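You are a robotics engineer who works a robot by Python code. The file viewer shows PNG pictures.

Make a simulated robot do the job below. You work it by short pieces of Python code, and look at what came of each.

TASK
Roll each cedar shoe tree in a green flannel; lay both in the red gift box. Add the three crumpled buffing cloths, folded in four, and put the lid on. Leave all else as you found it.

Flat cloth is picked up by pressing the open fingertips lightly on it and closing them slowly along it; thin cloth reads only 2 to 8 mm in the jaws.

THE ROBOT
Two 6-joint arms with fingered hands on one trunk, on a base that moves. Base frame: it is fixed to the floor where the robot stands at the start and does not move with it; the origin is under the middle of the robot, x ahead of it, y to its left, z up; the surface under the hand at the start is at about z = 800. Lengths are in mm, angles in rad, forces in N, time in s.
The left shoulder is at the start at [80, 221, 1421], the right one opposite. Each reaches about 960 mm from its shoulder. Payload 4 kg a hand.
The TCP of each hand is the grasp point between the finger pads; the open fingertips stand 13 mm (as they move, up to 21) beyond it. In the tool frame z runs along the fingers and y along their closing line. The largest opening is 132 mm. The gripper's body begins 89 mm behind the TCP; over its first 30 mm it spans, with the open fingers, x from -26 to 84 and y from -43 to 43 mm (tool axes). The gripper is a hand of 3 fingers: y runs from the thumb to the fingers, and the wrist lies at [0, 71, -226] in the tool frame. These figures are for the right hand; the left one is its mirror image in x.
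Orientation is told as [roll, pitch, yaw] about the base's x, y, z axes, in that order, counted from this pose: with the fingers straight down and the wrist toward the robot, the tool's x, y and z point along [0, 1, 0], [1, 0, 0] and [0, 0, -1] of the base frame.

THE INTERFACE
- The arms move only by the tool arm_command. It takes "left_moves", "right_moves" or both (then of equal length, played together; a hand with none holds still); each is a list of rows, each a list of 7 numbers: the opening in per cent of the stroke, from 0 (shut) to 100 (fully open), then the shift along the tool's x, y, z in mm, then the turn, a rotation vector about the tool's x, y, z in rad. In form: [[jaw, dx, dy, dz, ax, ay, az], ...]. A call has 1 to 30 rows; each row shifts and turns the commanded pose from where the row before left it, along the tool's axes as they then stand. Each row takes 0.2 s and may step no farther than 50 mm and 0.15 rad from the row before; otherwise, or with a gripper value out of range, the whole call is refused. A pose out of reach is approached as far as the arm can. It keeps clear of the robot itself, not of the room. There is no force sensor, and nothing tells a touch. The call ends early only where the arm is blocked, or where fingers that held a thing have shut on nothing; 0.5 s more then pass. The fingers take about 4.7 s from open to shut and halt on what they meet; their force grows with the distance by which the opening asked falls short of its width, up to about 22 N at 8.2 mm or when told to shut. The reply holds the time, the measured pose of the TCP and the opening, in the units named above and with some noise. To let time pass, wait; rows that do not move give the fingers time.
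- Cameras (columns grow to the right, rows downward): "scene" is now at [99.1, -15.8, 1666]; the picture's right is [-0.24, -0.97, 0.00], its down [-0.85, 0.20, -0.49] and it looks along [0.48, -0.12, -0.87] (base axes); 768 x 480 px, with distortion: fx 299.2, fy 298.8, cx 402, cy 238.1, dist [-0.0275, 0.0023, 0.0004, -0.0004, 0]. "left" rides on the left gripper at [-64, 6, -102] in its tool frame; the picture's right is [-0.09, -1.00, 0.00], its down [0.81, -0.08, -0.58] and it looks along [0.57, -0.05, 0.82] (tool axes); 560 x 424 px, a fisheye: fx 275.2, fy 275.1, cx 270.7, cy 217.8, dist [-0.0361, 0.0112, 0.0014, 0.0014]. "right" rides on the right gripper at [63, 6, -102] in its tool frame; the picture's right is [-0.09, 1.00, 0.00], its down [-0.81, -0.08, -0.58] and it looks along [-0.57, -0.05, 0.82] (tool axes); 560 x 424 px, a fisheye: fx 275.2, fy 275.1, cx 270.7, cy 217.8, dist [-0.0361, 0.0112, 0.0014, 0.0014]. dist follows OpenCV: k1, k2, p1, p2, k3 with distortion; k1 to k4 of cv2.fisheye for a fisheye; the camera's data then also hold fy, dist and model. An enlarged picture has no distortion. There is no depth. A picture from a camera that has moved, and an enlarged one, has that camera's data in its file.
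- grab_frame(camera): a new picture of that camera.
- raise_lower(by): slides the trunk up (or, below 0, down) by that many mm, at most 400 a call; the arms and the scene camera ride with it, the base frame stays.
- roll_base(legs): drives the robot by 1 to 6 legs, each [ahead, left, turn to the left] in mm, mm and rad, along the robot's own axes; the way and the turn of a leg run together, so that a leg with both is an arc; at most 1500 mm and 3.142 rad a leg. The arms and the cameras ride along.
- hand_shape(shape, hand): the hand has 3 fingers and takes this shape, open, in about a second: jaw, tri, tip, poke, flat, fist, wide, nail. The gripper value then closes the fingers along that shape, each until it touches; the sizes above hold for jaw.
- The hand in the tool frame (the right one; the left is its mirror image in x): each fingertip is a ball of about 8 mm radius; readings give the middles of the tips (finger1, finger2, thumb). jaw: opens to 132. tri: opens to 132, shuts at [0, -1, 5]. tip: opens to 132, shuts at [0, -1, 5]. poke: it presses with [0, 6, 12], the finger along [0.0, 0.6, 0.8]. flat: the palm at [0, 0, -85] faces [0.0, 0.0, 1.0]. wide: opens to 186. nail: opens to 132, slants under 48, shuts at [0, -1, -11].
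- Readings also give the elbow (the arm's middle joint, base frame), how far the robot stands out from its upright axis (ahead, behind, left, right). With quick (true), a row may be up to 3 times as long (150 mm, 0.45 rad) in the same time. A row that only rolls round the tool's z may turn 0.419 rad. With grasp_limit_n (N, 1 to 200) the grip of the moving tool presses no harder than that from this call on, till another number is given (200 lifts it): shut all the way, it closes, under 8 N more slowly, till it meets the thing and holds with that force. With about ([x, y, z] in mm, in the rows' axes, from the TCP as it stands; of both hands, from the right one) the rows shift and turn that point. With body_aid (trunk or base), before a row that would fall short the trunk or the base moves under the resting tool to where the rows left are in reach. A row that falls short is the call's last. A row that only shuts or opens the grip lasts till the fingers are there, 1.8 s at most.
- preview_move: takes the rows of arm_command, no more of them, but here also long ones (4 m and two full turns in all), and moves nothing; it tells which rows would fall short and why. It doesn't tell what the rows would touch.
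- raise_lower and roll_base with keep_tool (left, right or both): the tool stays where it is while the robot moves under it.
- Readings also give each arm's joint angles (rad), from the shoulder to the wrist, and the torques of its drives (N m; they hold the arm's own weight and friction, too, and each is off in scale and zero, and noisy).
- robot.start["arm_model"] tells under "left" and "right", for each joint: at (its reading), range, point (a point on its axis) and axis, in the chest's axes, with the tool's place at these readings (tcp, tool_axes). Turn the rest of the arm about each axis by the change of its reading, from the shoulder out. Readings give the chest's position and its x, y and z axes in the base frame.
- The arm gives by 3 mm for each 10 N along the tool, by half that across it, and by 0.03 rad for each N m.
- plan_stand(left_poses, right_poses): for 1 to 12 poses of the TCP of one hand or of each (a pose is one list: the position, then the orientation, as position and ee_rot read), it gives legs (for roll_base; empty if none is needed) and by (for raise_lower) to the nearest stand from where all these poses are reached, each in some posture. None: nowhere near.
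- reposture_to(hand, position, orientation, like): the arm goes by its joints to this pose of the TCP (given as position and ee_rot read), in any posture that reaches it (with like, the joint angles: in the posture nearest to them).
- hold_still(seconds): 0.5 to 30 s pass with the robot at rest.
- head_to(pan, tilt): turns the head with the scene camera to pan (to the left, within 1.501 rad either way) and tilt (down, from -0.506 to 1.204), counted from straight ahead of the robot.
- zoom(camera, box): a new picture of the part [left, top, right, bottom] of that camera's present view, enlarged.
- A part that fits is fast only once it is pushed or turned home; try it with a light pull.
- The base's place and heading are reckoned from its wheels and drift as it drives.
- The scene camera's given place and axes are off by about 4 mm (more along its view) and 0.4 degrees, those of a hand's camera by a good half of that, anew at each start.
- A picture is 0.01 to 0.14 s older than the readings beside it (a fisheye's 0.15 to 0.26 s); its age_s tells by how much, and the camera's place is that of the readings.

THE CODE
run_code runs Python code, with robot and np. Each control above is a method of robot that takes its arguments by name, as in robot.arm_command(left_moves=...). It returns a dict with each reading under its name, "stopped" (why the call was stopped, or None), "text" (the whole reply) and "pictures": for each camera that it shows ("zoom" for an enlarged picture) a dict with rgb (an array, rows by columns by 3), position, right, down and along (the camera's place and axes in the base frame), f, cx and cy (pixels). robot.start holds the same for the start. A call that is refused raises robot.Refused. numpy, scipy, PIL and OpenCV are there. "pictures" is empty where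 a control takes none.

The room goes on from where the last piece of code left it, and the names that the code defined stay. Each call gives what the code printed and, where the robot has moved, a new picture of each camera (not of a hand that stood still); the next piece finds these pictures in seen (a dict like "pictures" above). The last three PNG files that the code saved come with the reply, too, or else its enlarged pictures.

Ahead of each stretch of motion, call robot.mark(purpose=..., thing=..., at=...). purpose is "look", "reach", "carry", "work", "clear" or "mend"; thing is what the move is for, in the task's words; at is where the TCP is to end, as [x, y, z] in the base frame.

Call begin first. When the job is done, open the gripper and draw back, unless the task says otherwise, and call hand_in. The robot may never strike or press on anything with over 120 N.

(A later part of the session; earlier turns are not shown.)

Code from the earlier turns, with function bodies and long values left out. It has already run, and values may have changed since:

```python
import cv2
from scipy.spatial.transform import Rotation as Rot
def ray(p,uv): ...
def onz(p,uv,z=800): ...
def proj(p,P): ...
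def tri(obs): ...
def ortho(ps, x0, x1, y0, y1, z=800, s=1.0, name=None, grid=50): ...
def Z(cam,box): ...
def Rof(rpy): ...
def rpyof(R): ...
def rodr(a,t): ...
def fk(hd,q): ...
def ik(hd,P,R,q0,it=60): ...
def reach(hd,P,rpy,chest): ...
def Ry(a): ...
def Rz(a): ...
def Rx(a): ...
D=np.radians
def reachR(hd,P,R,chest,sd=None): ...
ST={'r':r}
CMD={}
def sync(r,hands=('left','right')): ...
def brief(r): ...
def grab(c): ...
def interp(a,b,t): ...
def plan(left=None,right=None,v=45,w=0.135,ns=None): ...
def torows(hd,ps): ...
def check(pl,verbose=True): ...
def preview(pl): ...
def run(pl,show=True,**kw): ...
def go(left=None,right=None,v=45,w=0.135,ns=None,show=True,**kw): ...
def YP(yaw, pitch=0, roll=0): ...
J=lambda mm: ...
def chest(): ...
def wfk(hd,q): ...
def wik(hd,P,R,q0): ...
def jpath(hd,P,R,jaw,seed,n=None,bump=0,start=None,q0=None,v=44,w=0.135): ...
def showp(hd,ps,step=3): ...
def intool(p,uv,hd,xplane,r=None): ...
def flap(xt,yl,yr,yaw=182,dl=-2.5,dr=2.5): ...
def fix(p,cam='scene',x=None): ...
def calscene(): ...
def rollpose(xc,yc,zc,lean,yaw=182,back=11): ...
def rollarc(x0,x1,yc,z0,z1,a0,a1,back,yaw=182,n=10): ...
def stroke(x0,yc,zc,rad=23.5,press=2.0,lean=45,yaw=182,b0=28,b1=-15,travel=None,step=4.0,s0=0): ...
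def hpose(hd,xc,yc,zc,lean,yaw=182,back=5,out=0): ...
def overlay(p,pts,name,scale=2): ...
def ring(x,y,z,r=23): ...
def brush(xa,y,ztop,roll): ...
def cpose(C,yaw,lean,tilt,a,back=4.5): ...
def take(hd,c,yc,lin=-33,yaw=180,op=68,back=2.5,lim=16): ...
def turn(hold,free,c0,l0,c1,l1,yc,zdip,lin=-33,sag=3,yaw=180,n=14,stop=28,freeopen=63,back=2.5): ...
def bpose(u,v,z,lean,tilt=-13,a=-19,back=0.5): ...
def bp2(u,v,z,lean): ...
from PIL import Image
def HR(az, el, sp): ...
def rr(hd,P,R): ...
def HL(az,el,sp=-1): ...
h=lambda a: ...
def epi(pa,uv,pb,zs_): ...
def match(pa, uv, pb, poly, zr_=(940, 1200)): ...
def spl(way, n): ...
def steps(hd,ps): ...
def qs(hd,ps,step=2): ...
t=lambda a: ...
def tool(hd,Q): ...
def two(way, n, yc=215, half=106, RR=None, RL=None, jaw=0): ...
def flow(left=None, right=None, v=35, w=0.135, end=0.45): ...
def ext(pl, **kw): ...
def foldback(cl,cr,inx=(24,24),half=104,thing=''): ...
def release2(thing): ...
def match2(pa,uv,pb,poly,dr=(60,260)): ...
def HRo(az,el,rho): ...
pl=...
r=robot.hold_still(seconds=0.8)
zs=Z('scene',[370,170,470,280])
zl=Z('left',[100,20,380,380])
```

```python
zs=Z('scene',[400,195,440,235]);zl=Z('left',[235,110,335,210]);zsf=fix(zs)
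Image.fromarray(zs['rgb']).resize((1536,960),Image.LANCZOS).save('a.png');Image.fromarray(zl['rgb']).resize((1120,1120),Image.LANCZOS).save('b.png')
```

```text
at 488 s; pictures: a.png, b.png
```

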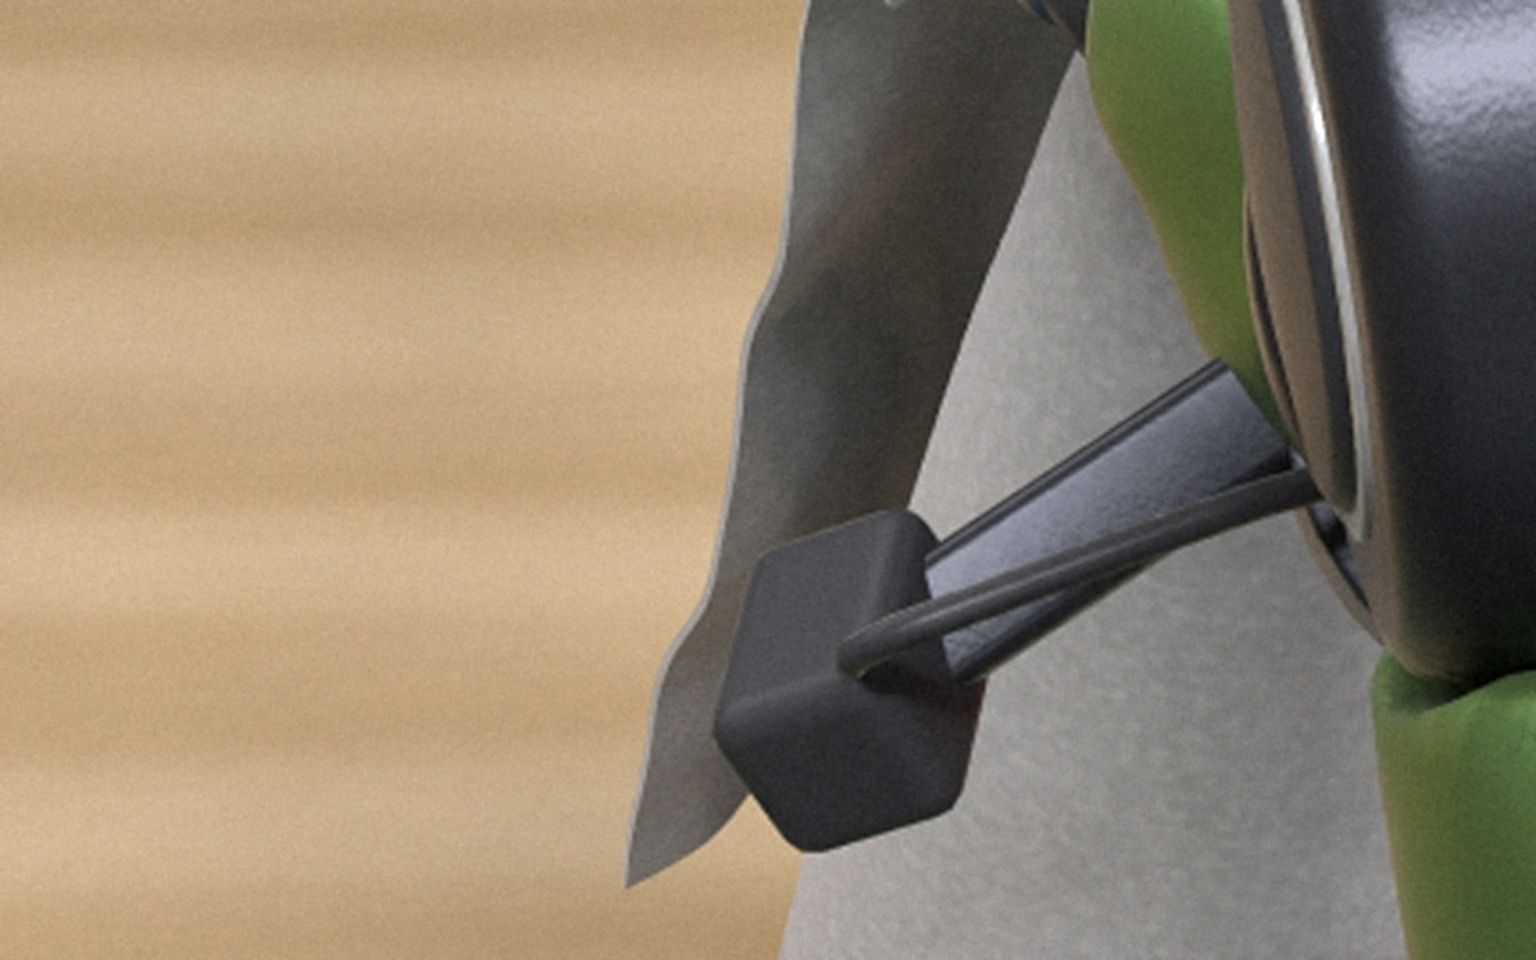

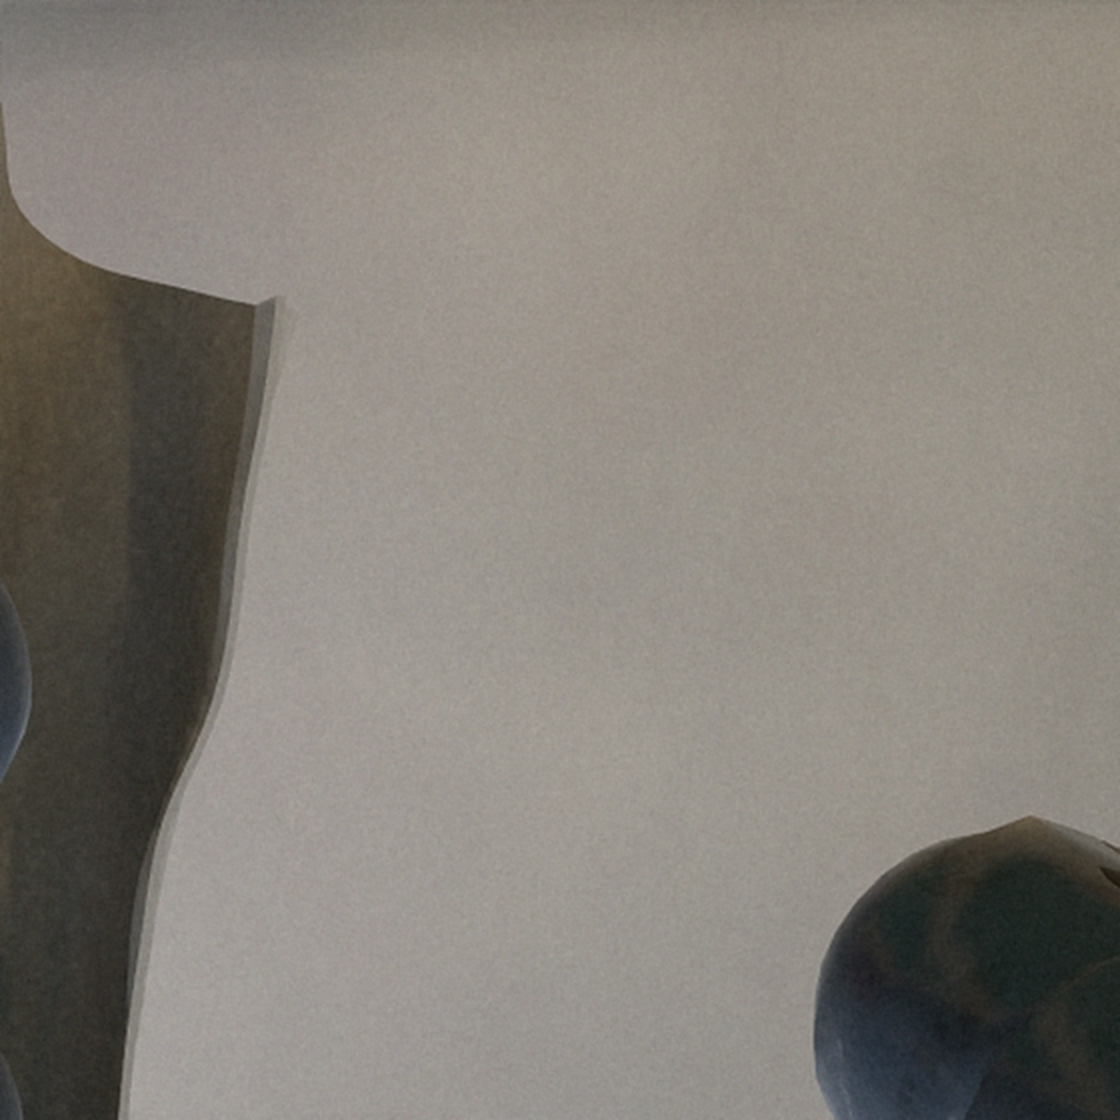

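```python
r=robot.hold_still(seconds=2.0);ST['r']=r
zs=Z('scene',[395,190,460,275]);zl=Z('left',[190,70,330,230]);zsf=fix(zs);zl_b=Z('left',[190,70,330,230])
print(np.abs(cv2.GaussianBlur(zl['rgb'],(7,7),0).astype(int)-cv2.GaussianBlur(zl_b['rgb'],(7,7),0)).max())
Image.fromarray(zs['rgb']).resize((1536,960),Image.LANCZOS).save('a.png');Image.fromarray(zl['rgb']).resize((1120,1120),Image.LANCZOS).save('b.png');Image.fromarray(zl_b['rgb']).save('c.png')
```

```text
25
at 493 s; pictures: scene, a.png, b.png, c.png
```

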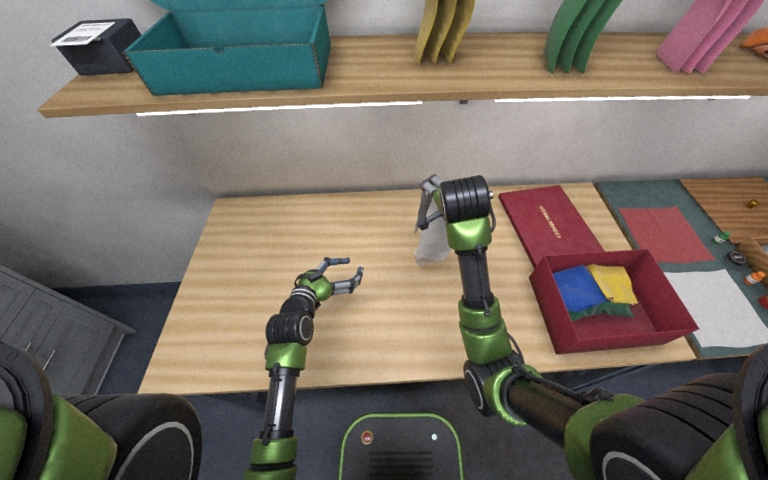

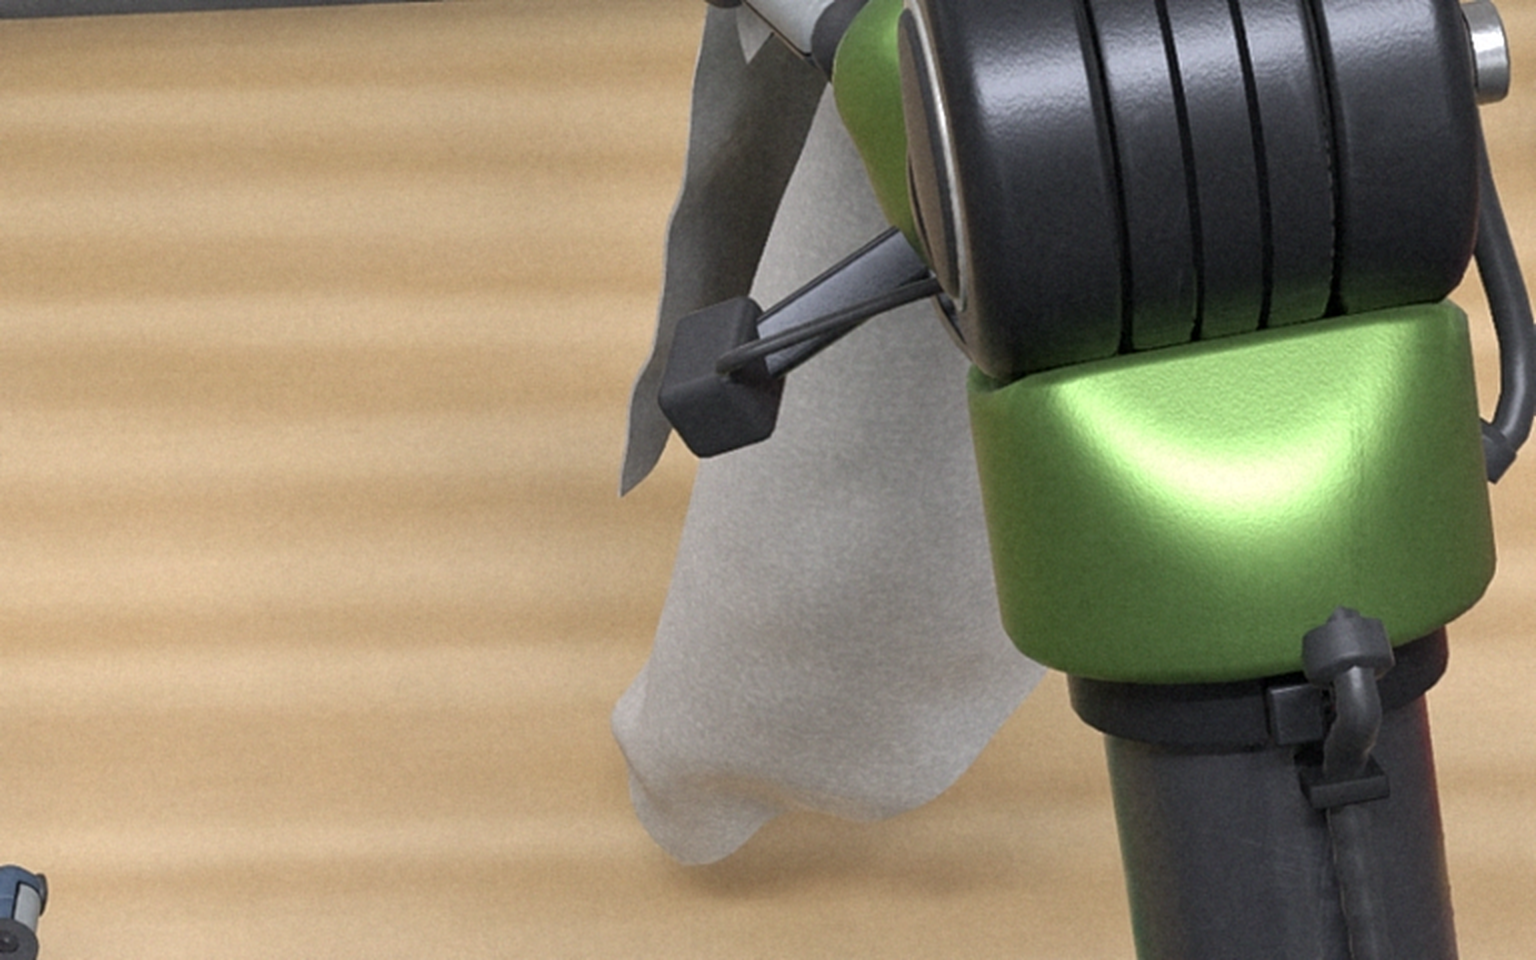

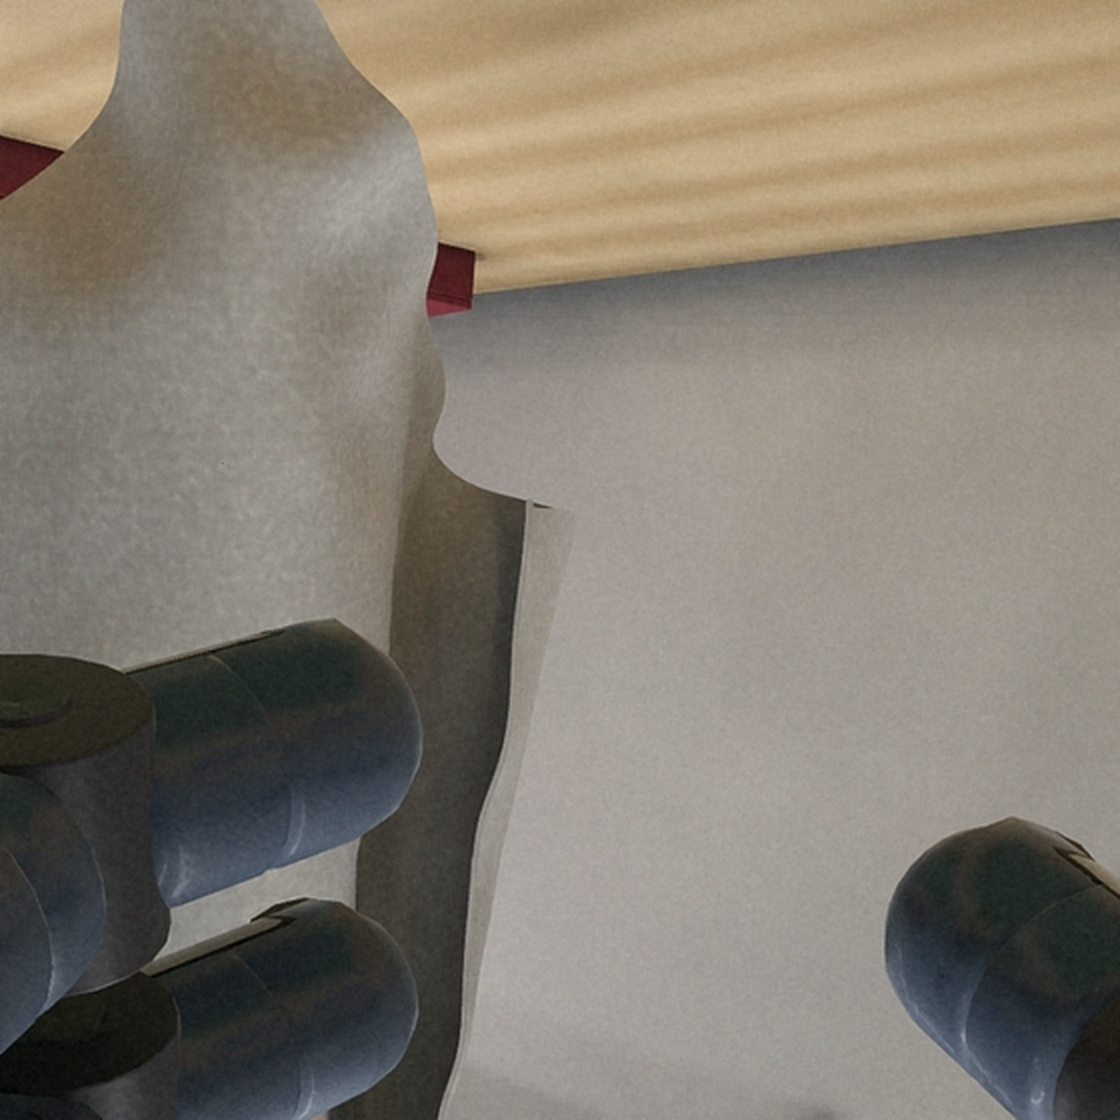

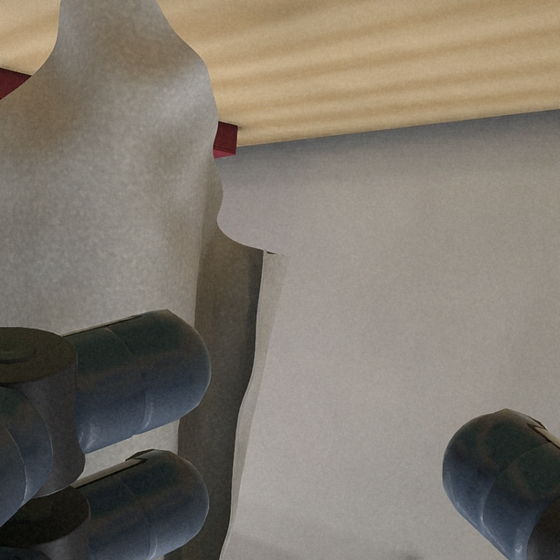

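```python
M,e=tri([(zsf,h((622,497))),(zl,h((528,500)))]);print('M',M,e,np.linalg.norm(M-np.array(ST['r']['right_position'])))
eu=np.array([(528,500),(520,570),(512,680),(498,770),(478,830),(466,950),(460,1050),(442,1118)])/2
el_=np.array([(528,500),(550,506),(574,512)])/2
for s in ((626,440),(635,385),(656,340),(664,250)): print('up',match(zsf,h(s),zl,eu,(900,1160)))
for s in ((642,482),(657,465),(669,435)): print('low',match(zsf,h(s),zl,el_,(880,1000)))
print(zl['position'])
for az in (-55,-45,-35):
  for P in ([500,160,950],):
    print(az,[(np.round(q,2).tolist(),round(m,2)) for q,m in rr('left',P,HR(az,-20,-1))])
```

```text
M [508.98 158.45 927.11] [1.0, 1.0] 231.06382018309006
up (array([510.21, 157.54, 950.  ]), np.float64(0.3))
up (array([510.18, 156.05, 974.  ]), np.float64(0.2))
up (array([509.19, 151.41, 994.  ]), np.float64(0.5))
up (array([ 508.17,  151.09, 1031.  ]), np.float64(0.5))
low (array([513.72, 152.06, 926.15]), np.float64(4.8))
low (array([519.4 , 147.63, 926.38]), np.float64(1.2))
low (array([529.7 , 143.77, 926.62]), np.float64(0.3))
[278.  417.  950.9]
-55 [([-0.33, 0.09, 0.0, 1.52, -0.34, -0.33, -1.44], np.float64(1.04))]
-45 [([-0.43, 0.07, 0.0, 1.54, -0.87, -0.49, -0.89], np.float64(1.02))]
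-35 [([-0.52, 0.08, 0.0, 1.53, -1.1, -0.71, -0.62], np.float64(1.04))]
at 493 s; pictures: none, as the robot has not moved
```

```python
sync(ST['r'],['left'])
Gp=np.array([520.5,148,944.5]);Rg=HR(-45,-11,-1);d=Rg[:,2];th=-Rg[:,1];G=Gp-4*d+4*th;pre=G-50*d
pl=flow(left=[([430,265,965],HR(-46,-17,-1),J(26)),(pre+4*th,Rg,J(20))],v=30);ext(pl,left=[(pre+(G-pre)*s,None,None) for s in (0.25,0.5,0.75,0.92,1)])
assert check(pl);qs('left',pl['left'],4)
robot.mark(purpose='reach',thing='white buffing cloth',at=G.round().tolist())
run(pl,False);r=robot.hold_still(seconds=0.6);ST['r']=r
zs=Z('scene',[385,195,450,265]);zl=Z('left',[160,80,400,320]);zsf=fix(zs)
Image.fromarray(zs['rgb']).resize((1152,720),Image.LANCZOS).save('a.png');Image.fromarray(zl['rgb']).resize((840,840),Image.LANCZOS).save('b.png')
```

```text
left 13 rows; least margin 0.55 (0, 3) max dq 0.26 end q [-0.41  0.12  0.    1.37 -1.36 -0.35 -0.3 ] highest joint near shelf 0
left 0 [376. 325. 972.] [-0.01 -0.35  0.    2.02  0.15 -0.37 -1.96] 0.0 wrist [ 178.  428. 1051.]
left 4 [447. 245. 962.] [-0.24 -0.15  0.    1.76 -0.59 -0.3  -1.15] 0.0 wrist [ 245.  351. 1022.]
left 8 [495. 180. 952.] [-0.38  0.03  0.    1.5  -1.23 -0.33 -0.44] 0.0 wrist [288. 286. 996.]
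left 12 [521. 154. 945.] [-0.41  0.12  0.    1.37 -1.36 -0.35 -0.3 ] 0.1 wrist [314. 260. 988.]
at 497 s; pictures: scene, left, a.png, b.png
```

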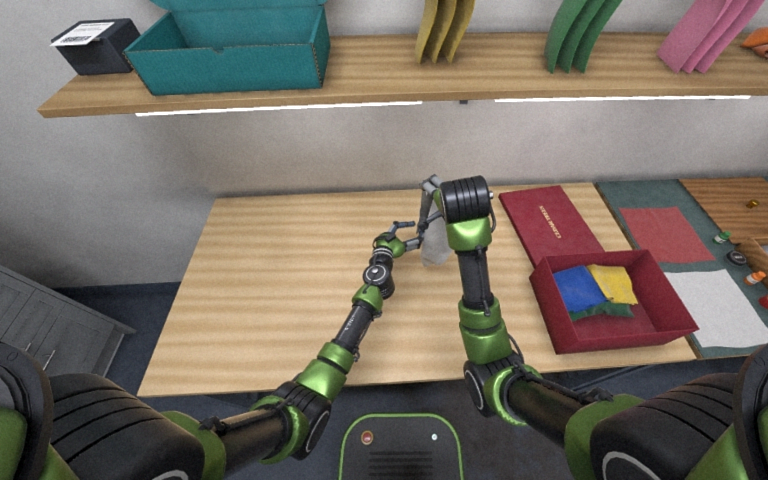

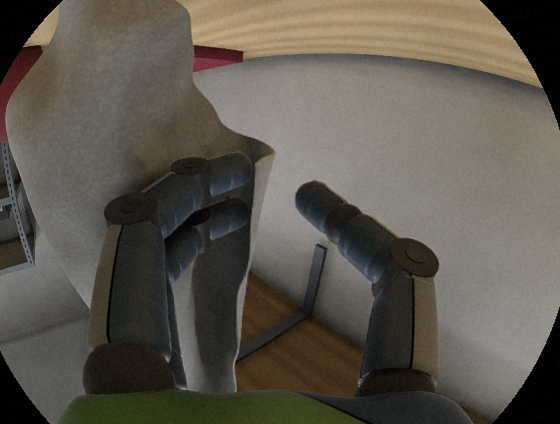

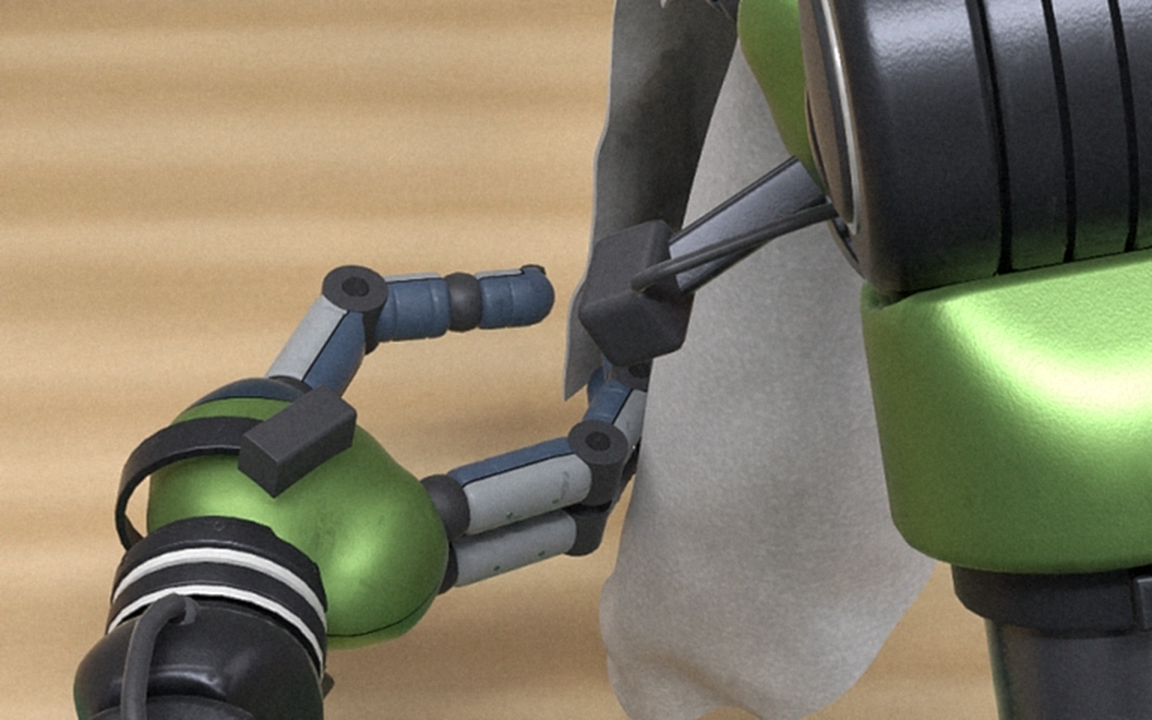

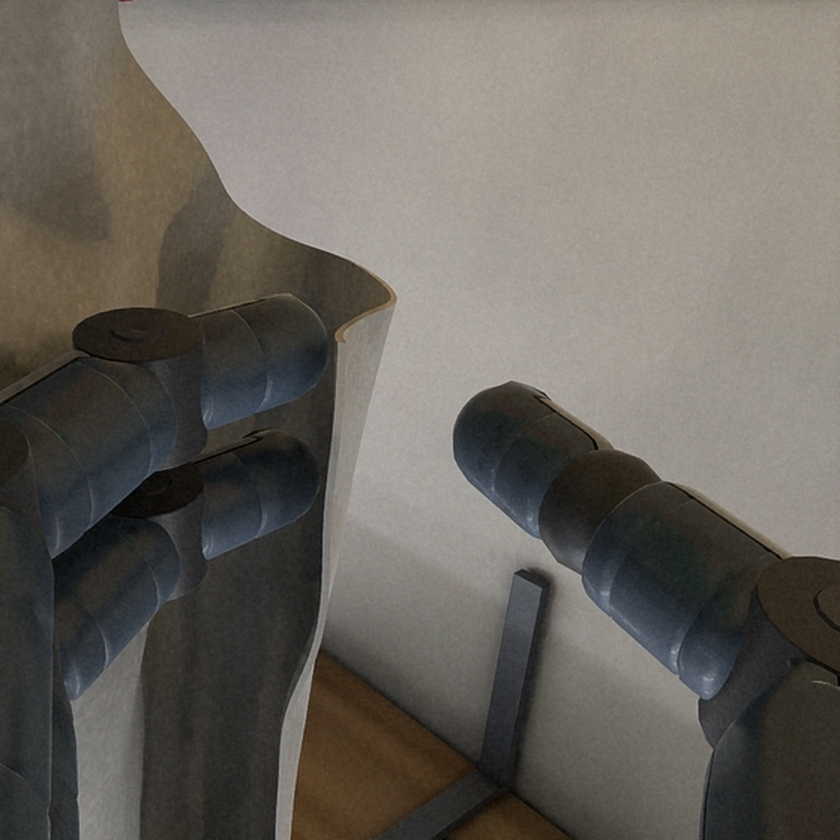

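```python
A,e=tri([(zsf,t((567,399))),(zl,t((340,342)))]);A=tool('left',A);print(A,e)
dv=np.array([np.clip(A[0]+18,-4,4),4,np.clip(A[2]+13,-4,8)]);print(dv)
go(left=[(CMD['left'][0]+Rg@dv,None,J(17)),(None,None,J(12)),(None,None,0)],grasp_limit_n=16)
zl=Z('left',[160,80,400,320]);Image.fromarray(zl['rgb']).resize((840,840),Image.LANCZOS).save('b.png')
print(np.linalg.norm(CMD['left'][0]-CMD['right'][0]))
```

```text
[-18.4   8.8  -2.7] [1.0, 1.0]
[-0.4  4.   8. ]
t=501.3 stopped=None base=[-148.1, 210.1, -0.013] chest=[-149.1, 211.7, 1420.9]
 left: p=[523.5, 145.3, 942.7] rot=[1.377, 0.003, -2.356] w=0.0 q=[-0.428, 0.133, 0.0, 1.351, -1.393, -0.361, -0.264]
    err=[ 0.28  0.02 -0.64] tips=[[-12.3, 4.1, 6.8], [12.2, 5.1, 6.0], [0.3, -8.5, 5.9]] tq=[0.1, 10.09, 0.97, 9.69, -0.3, 0.5, 0.17]
 right: p=[482.9, 130.2, 1155.0] rot=[-0.773, -0.981, 1.213] w=0.0 q=[-0.286, 0.271, 0.0, 2.161, -0.255, -1.894, -0.49]
    err=[0.9 0.2 0. ] tips=[[12.5, 6.3, 7.3], [-11.3, 3.0, 5.9], [0.1, -5.6, 4.9]] tq=[-0.06, 15.4, -2.36, 5.6, -0.21, 0.64, -0.03]
216.17333447642034
at 501 s; pictures: scene, left, b.png
```

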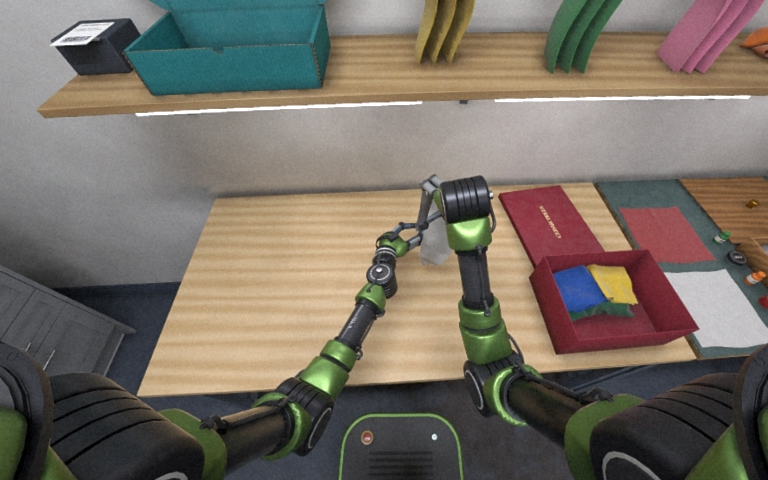

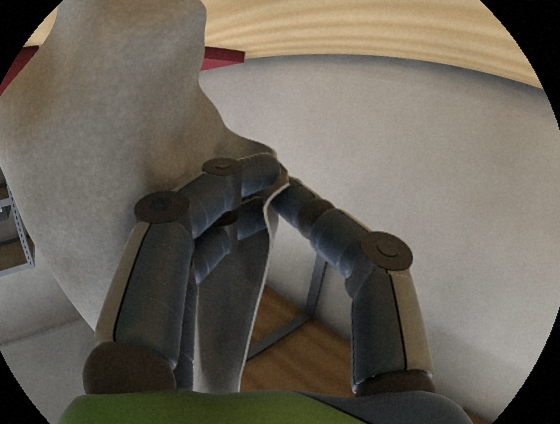

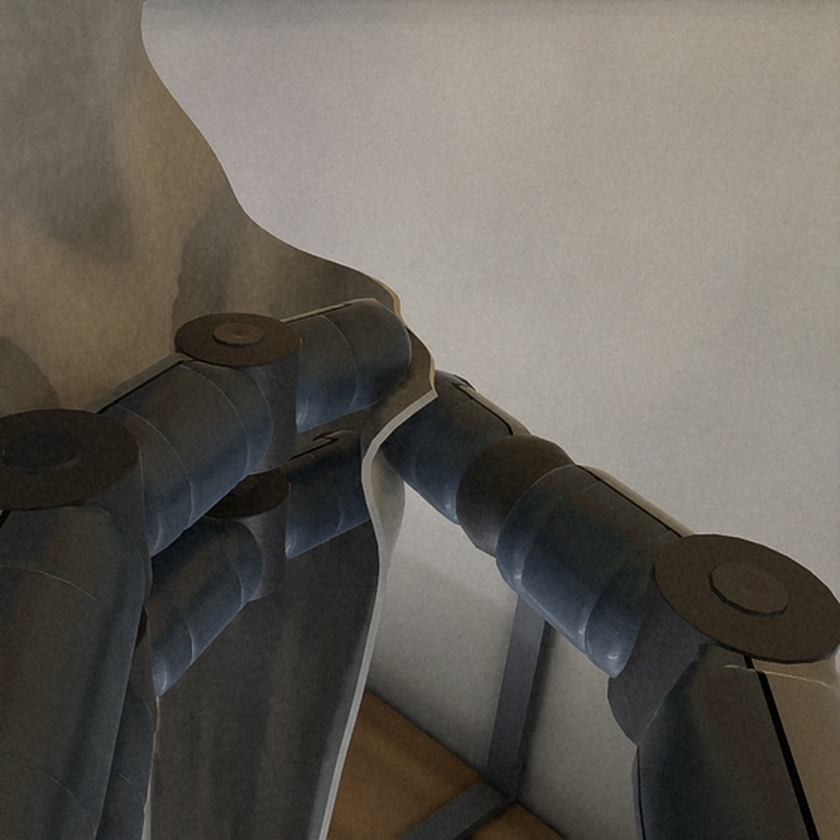

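```python
for az,el,rho in ((45,-10,-180),(55,-10,-180),(50,-5,-180),(45,-15,-160),(55,-15,-150),(60,-12,-150)):
    R=HRo(az,el,rho);print(az,el,rho,'y',R[:,1].round(2),'diag',(-R[:,0]).round(2),'far edge',((R[:,2]-R[:,0])/1.414).round(2))
    for P in ([345,112,1078],[490,112,925],[375,112,834]):
        print('    ',P,[(np.round(q,2).tolist(),round(m,2)) for q,m in rr('right',P,R)],(np.array(P)+R@np.array([0,71,-226])).round())
```

```text
45 -10 -180 y [ 0.71 -0.71  0.  ] diag [-0.12 -0.12 -0.98] far edge [ 0.41  0.41 -0.82]
     [345, 112, 1078] [([0.26, -0.13, 0.0, 2.03, 1.5, -1.79, 0.42], np.float64(0.22))] [ 238.  -96. 1117.]
     [490, 112, 925] [([0.18, 0.27, 0.0, 1.09, 1.42, -1.65, -0.1], np.float64(0.36))] [383. -96. 964.]
     [375, 112, 834] [([0.24, 0.05, 0.0, 1.1, 1.38, -1.67, -0.33], np.float64(0.34))] [268. -96. 873.]
55 -10 -180 y [ 0.82 -0.57  0.  ] diag [-0.1  -0.14 -0.98] far edge [ 0.33  0.47 -0.82]
     [345, 112, 1078] [([0.27, -0.03, 0.0, 1.92, 1.56, -1.97, 0.41], np.float64(0.04))] [ 276. -111. 1117.]
     [490, 112, 925] [([0.19, 0.42, 0.0, 0.88, 1.36, -1.82, -0.21], np.float64(0.19))] [ 421. -111.  964.]
     [375, 112, 834] [([0.25, 0.18, 0.0, 0.93, 1.29, -1.82, -0.41], np.float64(0.18))] [ 306. -111.  873.]
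50 -5 -180 y [ 0.77 -0.64  0.  ] diag [-0.06 -0.07 -1.  ] far edge [ 0.41  0.49 -0.77]
     [345, 112, 1078] [([0.28, -0.09, 0.0, 1.93, 1.58, -1.87, 0.31], np.float64(0.14))] [ 255. -106. 1098.]
     [490, 112, 925] [([0.19, 0.37, 0.0, 0.9, 1.44, -1.74, -0.27], np.float64(0.26))] [ 400. -106.  945.]
     [375, 112, 834] [([0.25, 0.15, 0.0, 0.9, 1.38, -1.77, -0.49], np.float64(0.24))] [ 285. -106.  854.]
45 -15 -160 y [ 0.73 -0.6   0.33] diag [ 0.07 -0.41 -0.91] far edge [ 0.53  0.19 -0.82]
     [345, 112, 1078] [([0.22, -0.1, 0.0, 2.12, 1.25, -1.9, 0.27], np.float64(0.11))] [ 242.  -85. 1160.]
     [490, 112, 925] [([0.15, 0.25, 0.0, 1.26, 1.14, -1.64, -0.2], np.float64(0.37))] [ 387.  -85. 1007.]
     [375, 112, 834] [([0.2, -0.0, 0.0, 1.3, 1.12, -1.59, -0.41], np.float64(0.42))] [272. -85. 916.]
55 -15 -150 y [ 0.78 -0.39  0.48] diag [ 0.28 -0.47 -0.84] far edge [ 0.59  0.23 -0.77]
     [345, 112, 1078] [] [ 275.  -95. 1171.]
     [490, 112, 925] [([0.16, 0.35, 0.0, 1.14, 1.01, -1.76, -0.44], np.float64(0.25))] [ 420.  -95. 1018.]
     [375, 112, 834] [([0.21, 0.08, 0.0, 1.23, 0.97, -1.7, -0.62], np.float64(0.31))] [305. -95. 927.]
60 -12 -150 y [ 0.8  -0.34  0.49] diag [ 0.34 -0.41 -0.85] far edge [ 0.59  0.31 -0.75]
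     [345, 112, 1078] [] [ 291. -104. 1160.]
     [490, 112, 925] [([0.17, 0.42, 0.0, 1.01, 1.02, -1.8, -0.57], np.float64(0.21))] [ 436. -104. 1007.]
     [375, 112, 834] [([0.22, 0.15, 0.0, 1.11, 0.97, -1.75, -0.74], np.float64(0.26))] [ 321. -104.  916.]
at 501 s; pictures: none, as the robot has not moved
```

```python
pl=flow(left=[([492,245,1040],YP(218,8,62),0),([462,285,1130],YP(210,16,47),0),([450,235,1170],YP(205,20,38),0)],
        right=[([478,105,1150],HRo(26,-24,-42),0),([466,100,1080],HRo(35,-23,-18),0),([455,140,1012],HRo(44,-21,0),0)],v=22)
print([round(np.linalg.norm(a[0]-b[0])) for a,b in zip(pl['right'],pl['left'])]);assert check(pl)
robot.mark(purpose='work',thing='white buffing cloth',at=[450,235,1170])
run(pl)
zs=Z('scene',[350,160,460,280]);zl=Z('left',[160,80,400,320])
Image.fromarray(zs['rgb']).resize((1152,720),Image.LANCZOS).save('a.png');Image.fromarray(zl['rgb']).resize((840,840),Image.LANCZOS).save('b.png')
```

```text
[210, 202, 194, 188, 184, 181, 179, 178, 179, 182, 188, 192, 191, 186, 183, 184]
left 16 rows; least margin 0.32 (13, 3) max dq 0.31 end q [-0.34  0.25  0.    2.23 -0.25 -1.28 -2.31] highest joint near shelf 0
right 16 rows; least margin 0.14 (0, 5) max dq 0.17 end q [-0.17 -0.12  0.    1.94 -0.24 -0.55 -1.57] highest joint near shelf 0
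t=506.0 stopped=None base=[-148.1, 210.1, -0.013] chest=[-149.6, 211.6, 1420.9]
 left: p=[449.9, 233.9, 1169.6] rot=[0.662, 0.346, -2.705] w=0.0 q=[-0.34, 0.244, 0.0, 2.241, -0.253, -1.292, -2.313]
    err=[-0.1 -1.1 -0.4] tips=[[-12.1, 3.2, 4.1], [12.2, 5.1, 6.0], [0.2, -5.0, 4.9]] tq=[0.14, 10.29, 0.88, 7.71, -0.18, 1.25, 0.11]
 right: p=[454.9, 140.5, 1011.8] rot=[-1.199, -0.002, 2.339] w=0.0 q=[-0.176, -0.124, 0.0, 1.953, -0.241, -0.555, -1.573]
    err=[-0.1  0.5 -0.2] tips=[[12.5, 6.3, 7.3], [-11.3, 3.0, 5.9], [0.1, -5.6, 4.9]] tq=[-0.42, 9.81, -1.94, 7.15, -0.11, 0.78, -0.07]
at 506 s; pictures: scene, right, left, a.png, b.png
```

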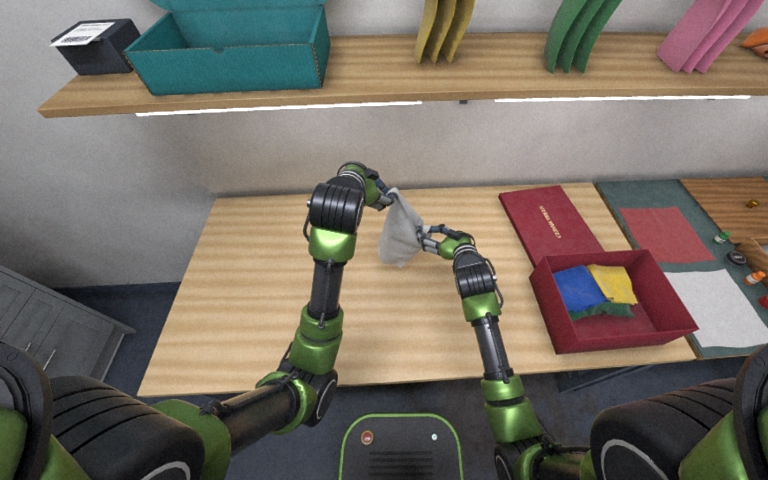

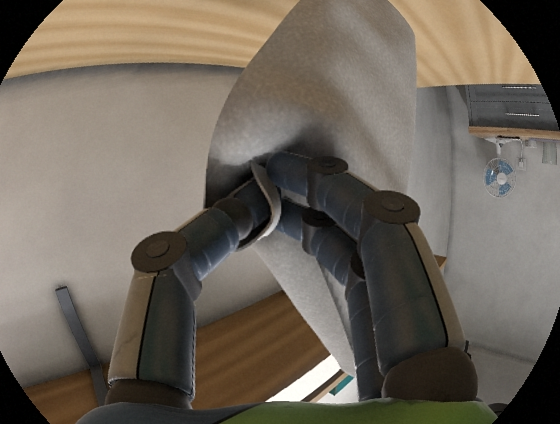

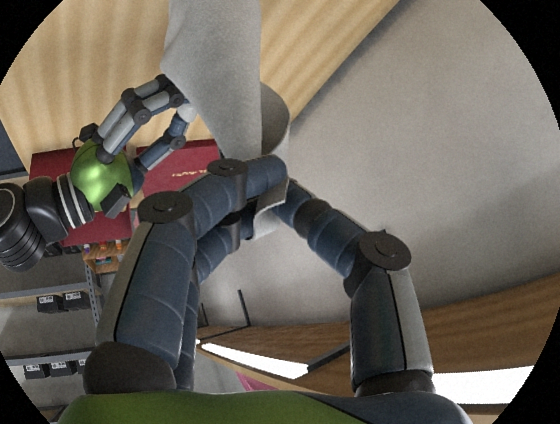

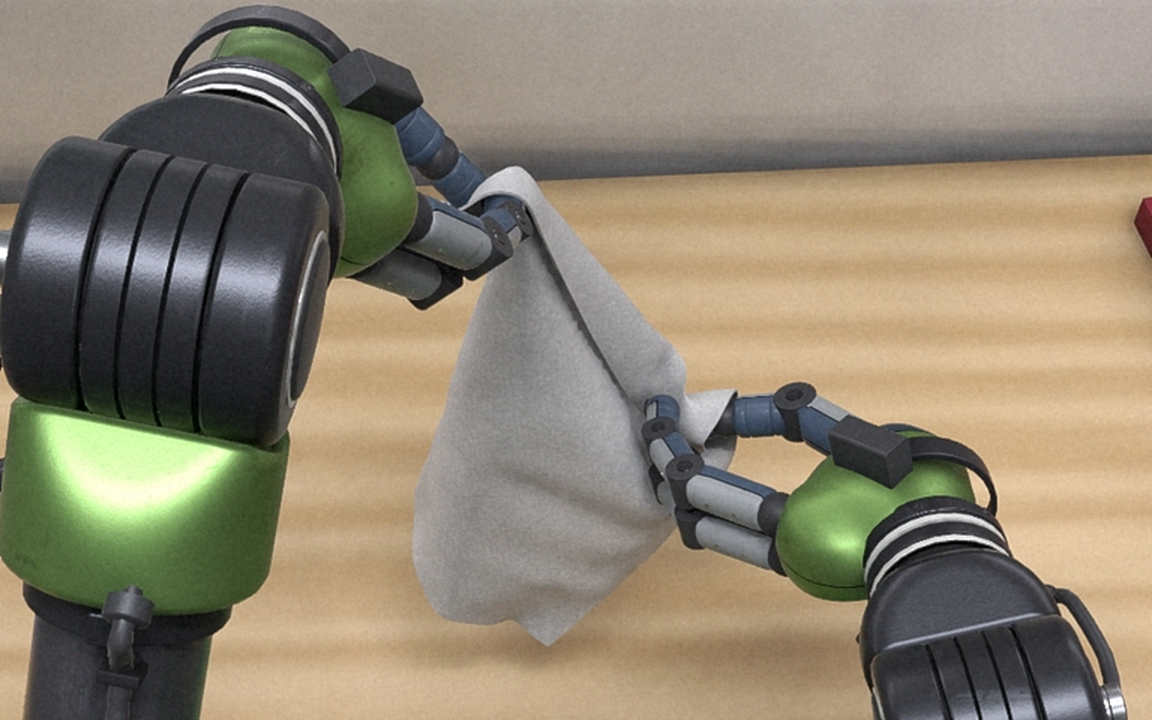

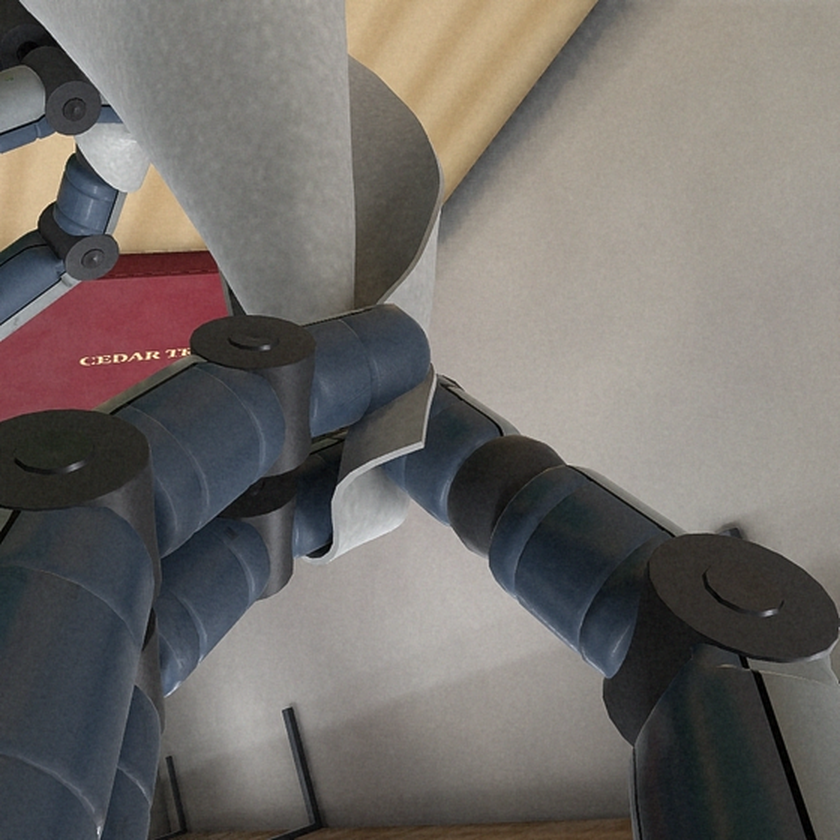

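```python
robot.mark(purpose='clear',thing='white buffing cloth',at=[368,100,975])
go(right=[([448,135,1002],HRo(52,-21,0),0),(None,None,J(22))],show=False)
pl=flow(right=[([418,105,995],HRo(50,-21,0),J(30)),([368,100,975],HR(46,-21,1),J(36))],v=22)
assert check(pl);run(pl,False);r=robot.hold_still(seconds=2.0);ST['r']=r
zs=Z('scene',[350,175,445,280]);zr=Z('right',[140,20,420,380]);zsf=fix(zs)
Image.fromarray(zs['rgb']).resize((1536,960),Image.LANCZOS).save('a.png');Image.fromarray(zr['rgb']).resize((1120,1120),Image.LANCZOS).save('b.png')
```

```text
right 6 rows; least margin 0.52 (5, 3) max dq 0.08 end q [-0.04 -0.36  0.    2.04  0.1  -0.39 -1.92] highest joint near shelf 0
at 511 s; pictures: scene, right, a.png, b.png
```

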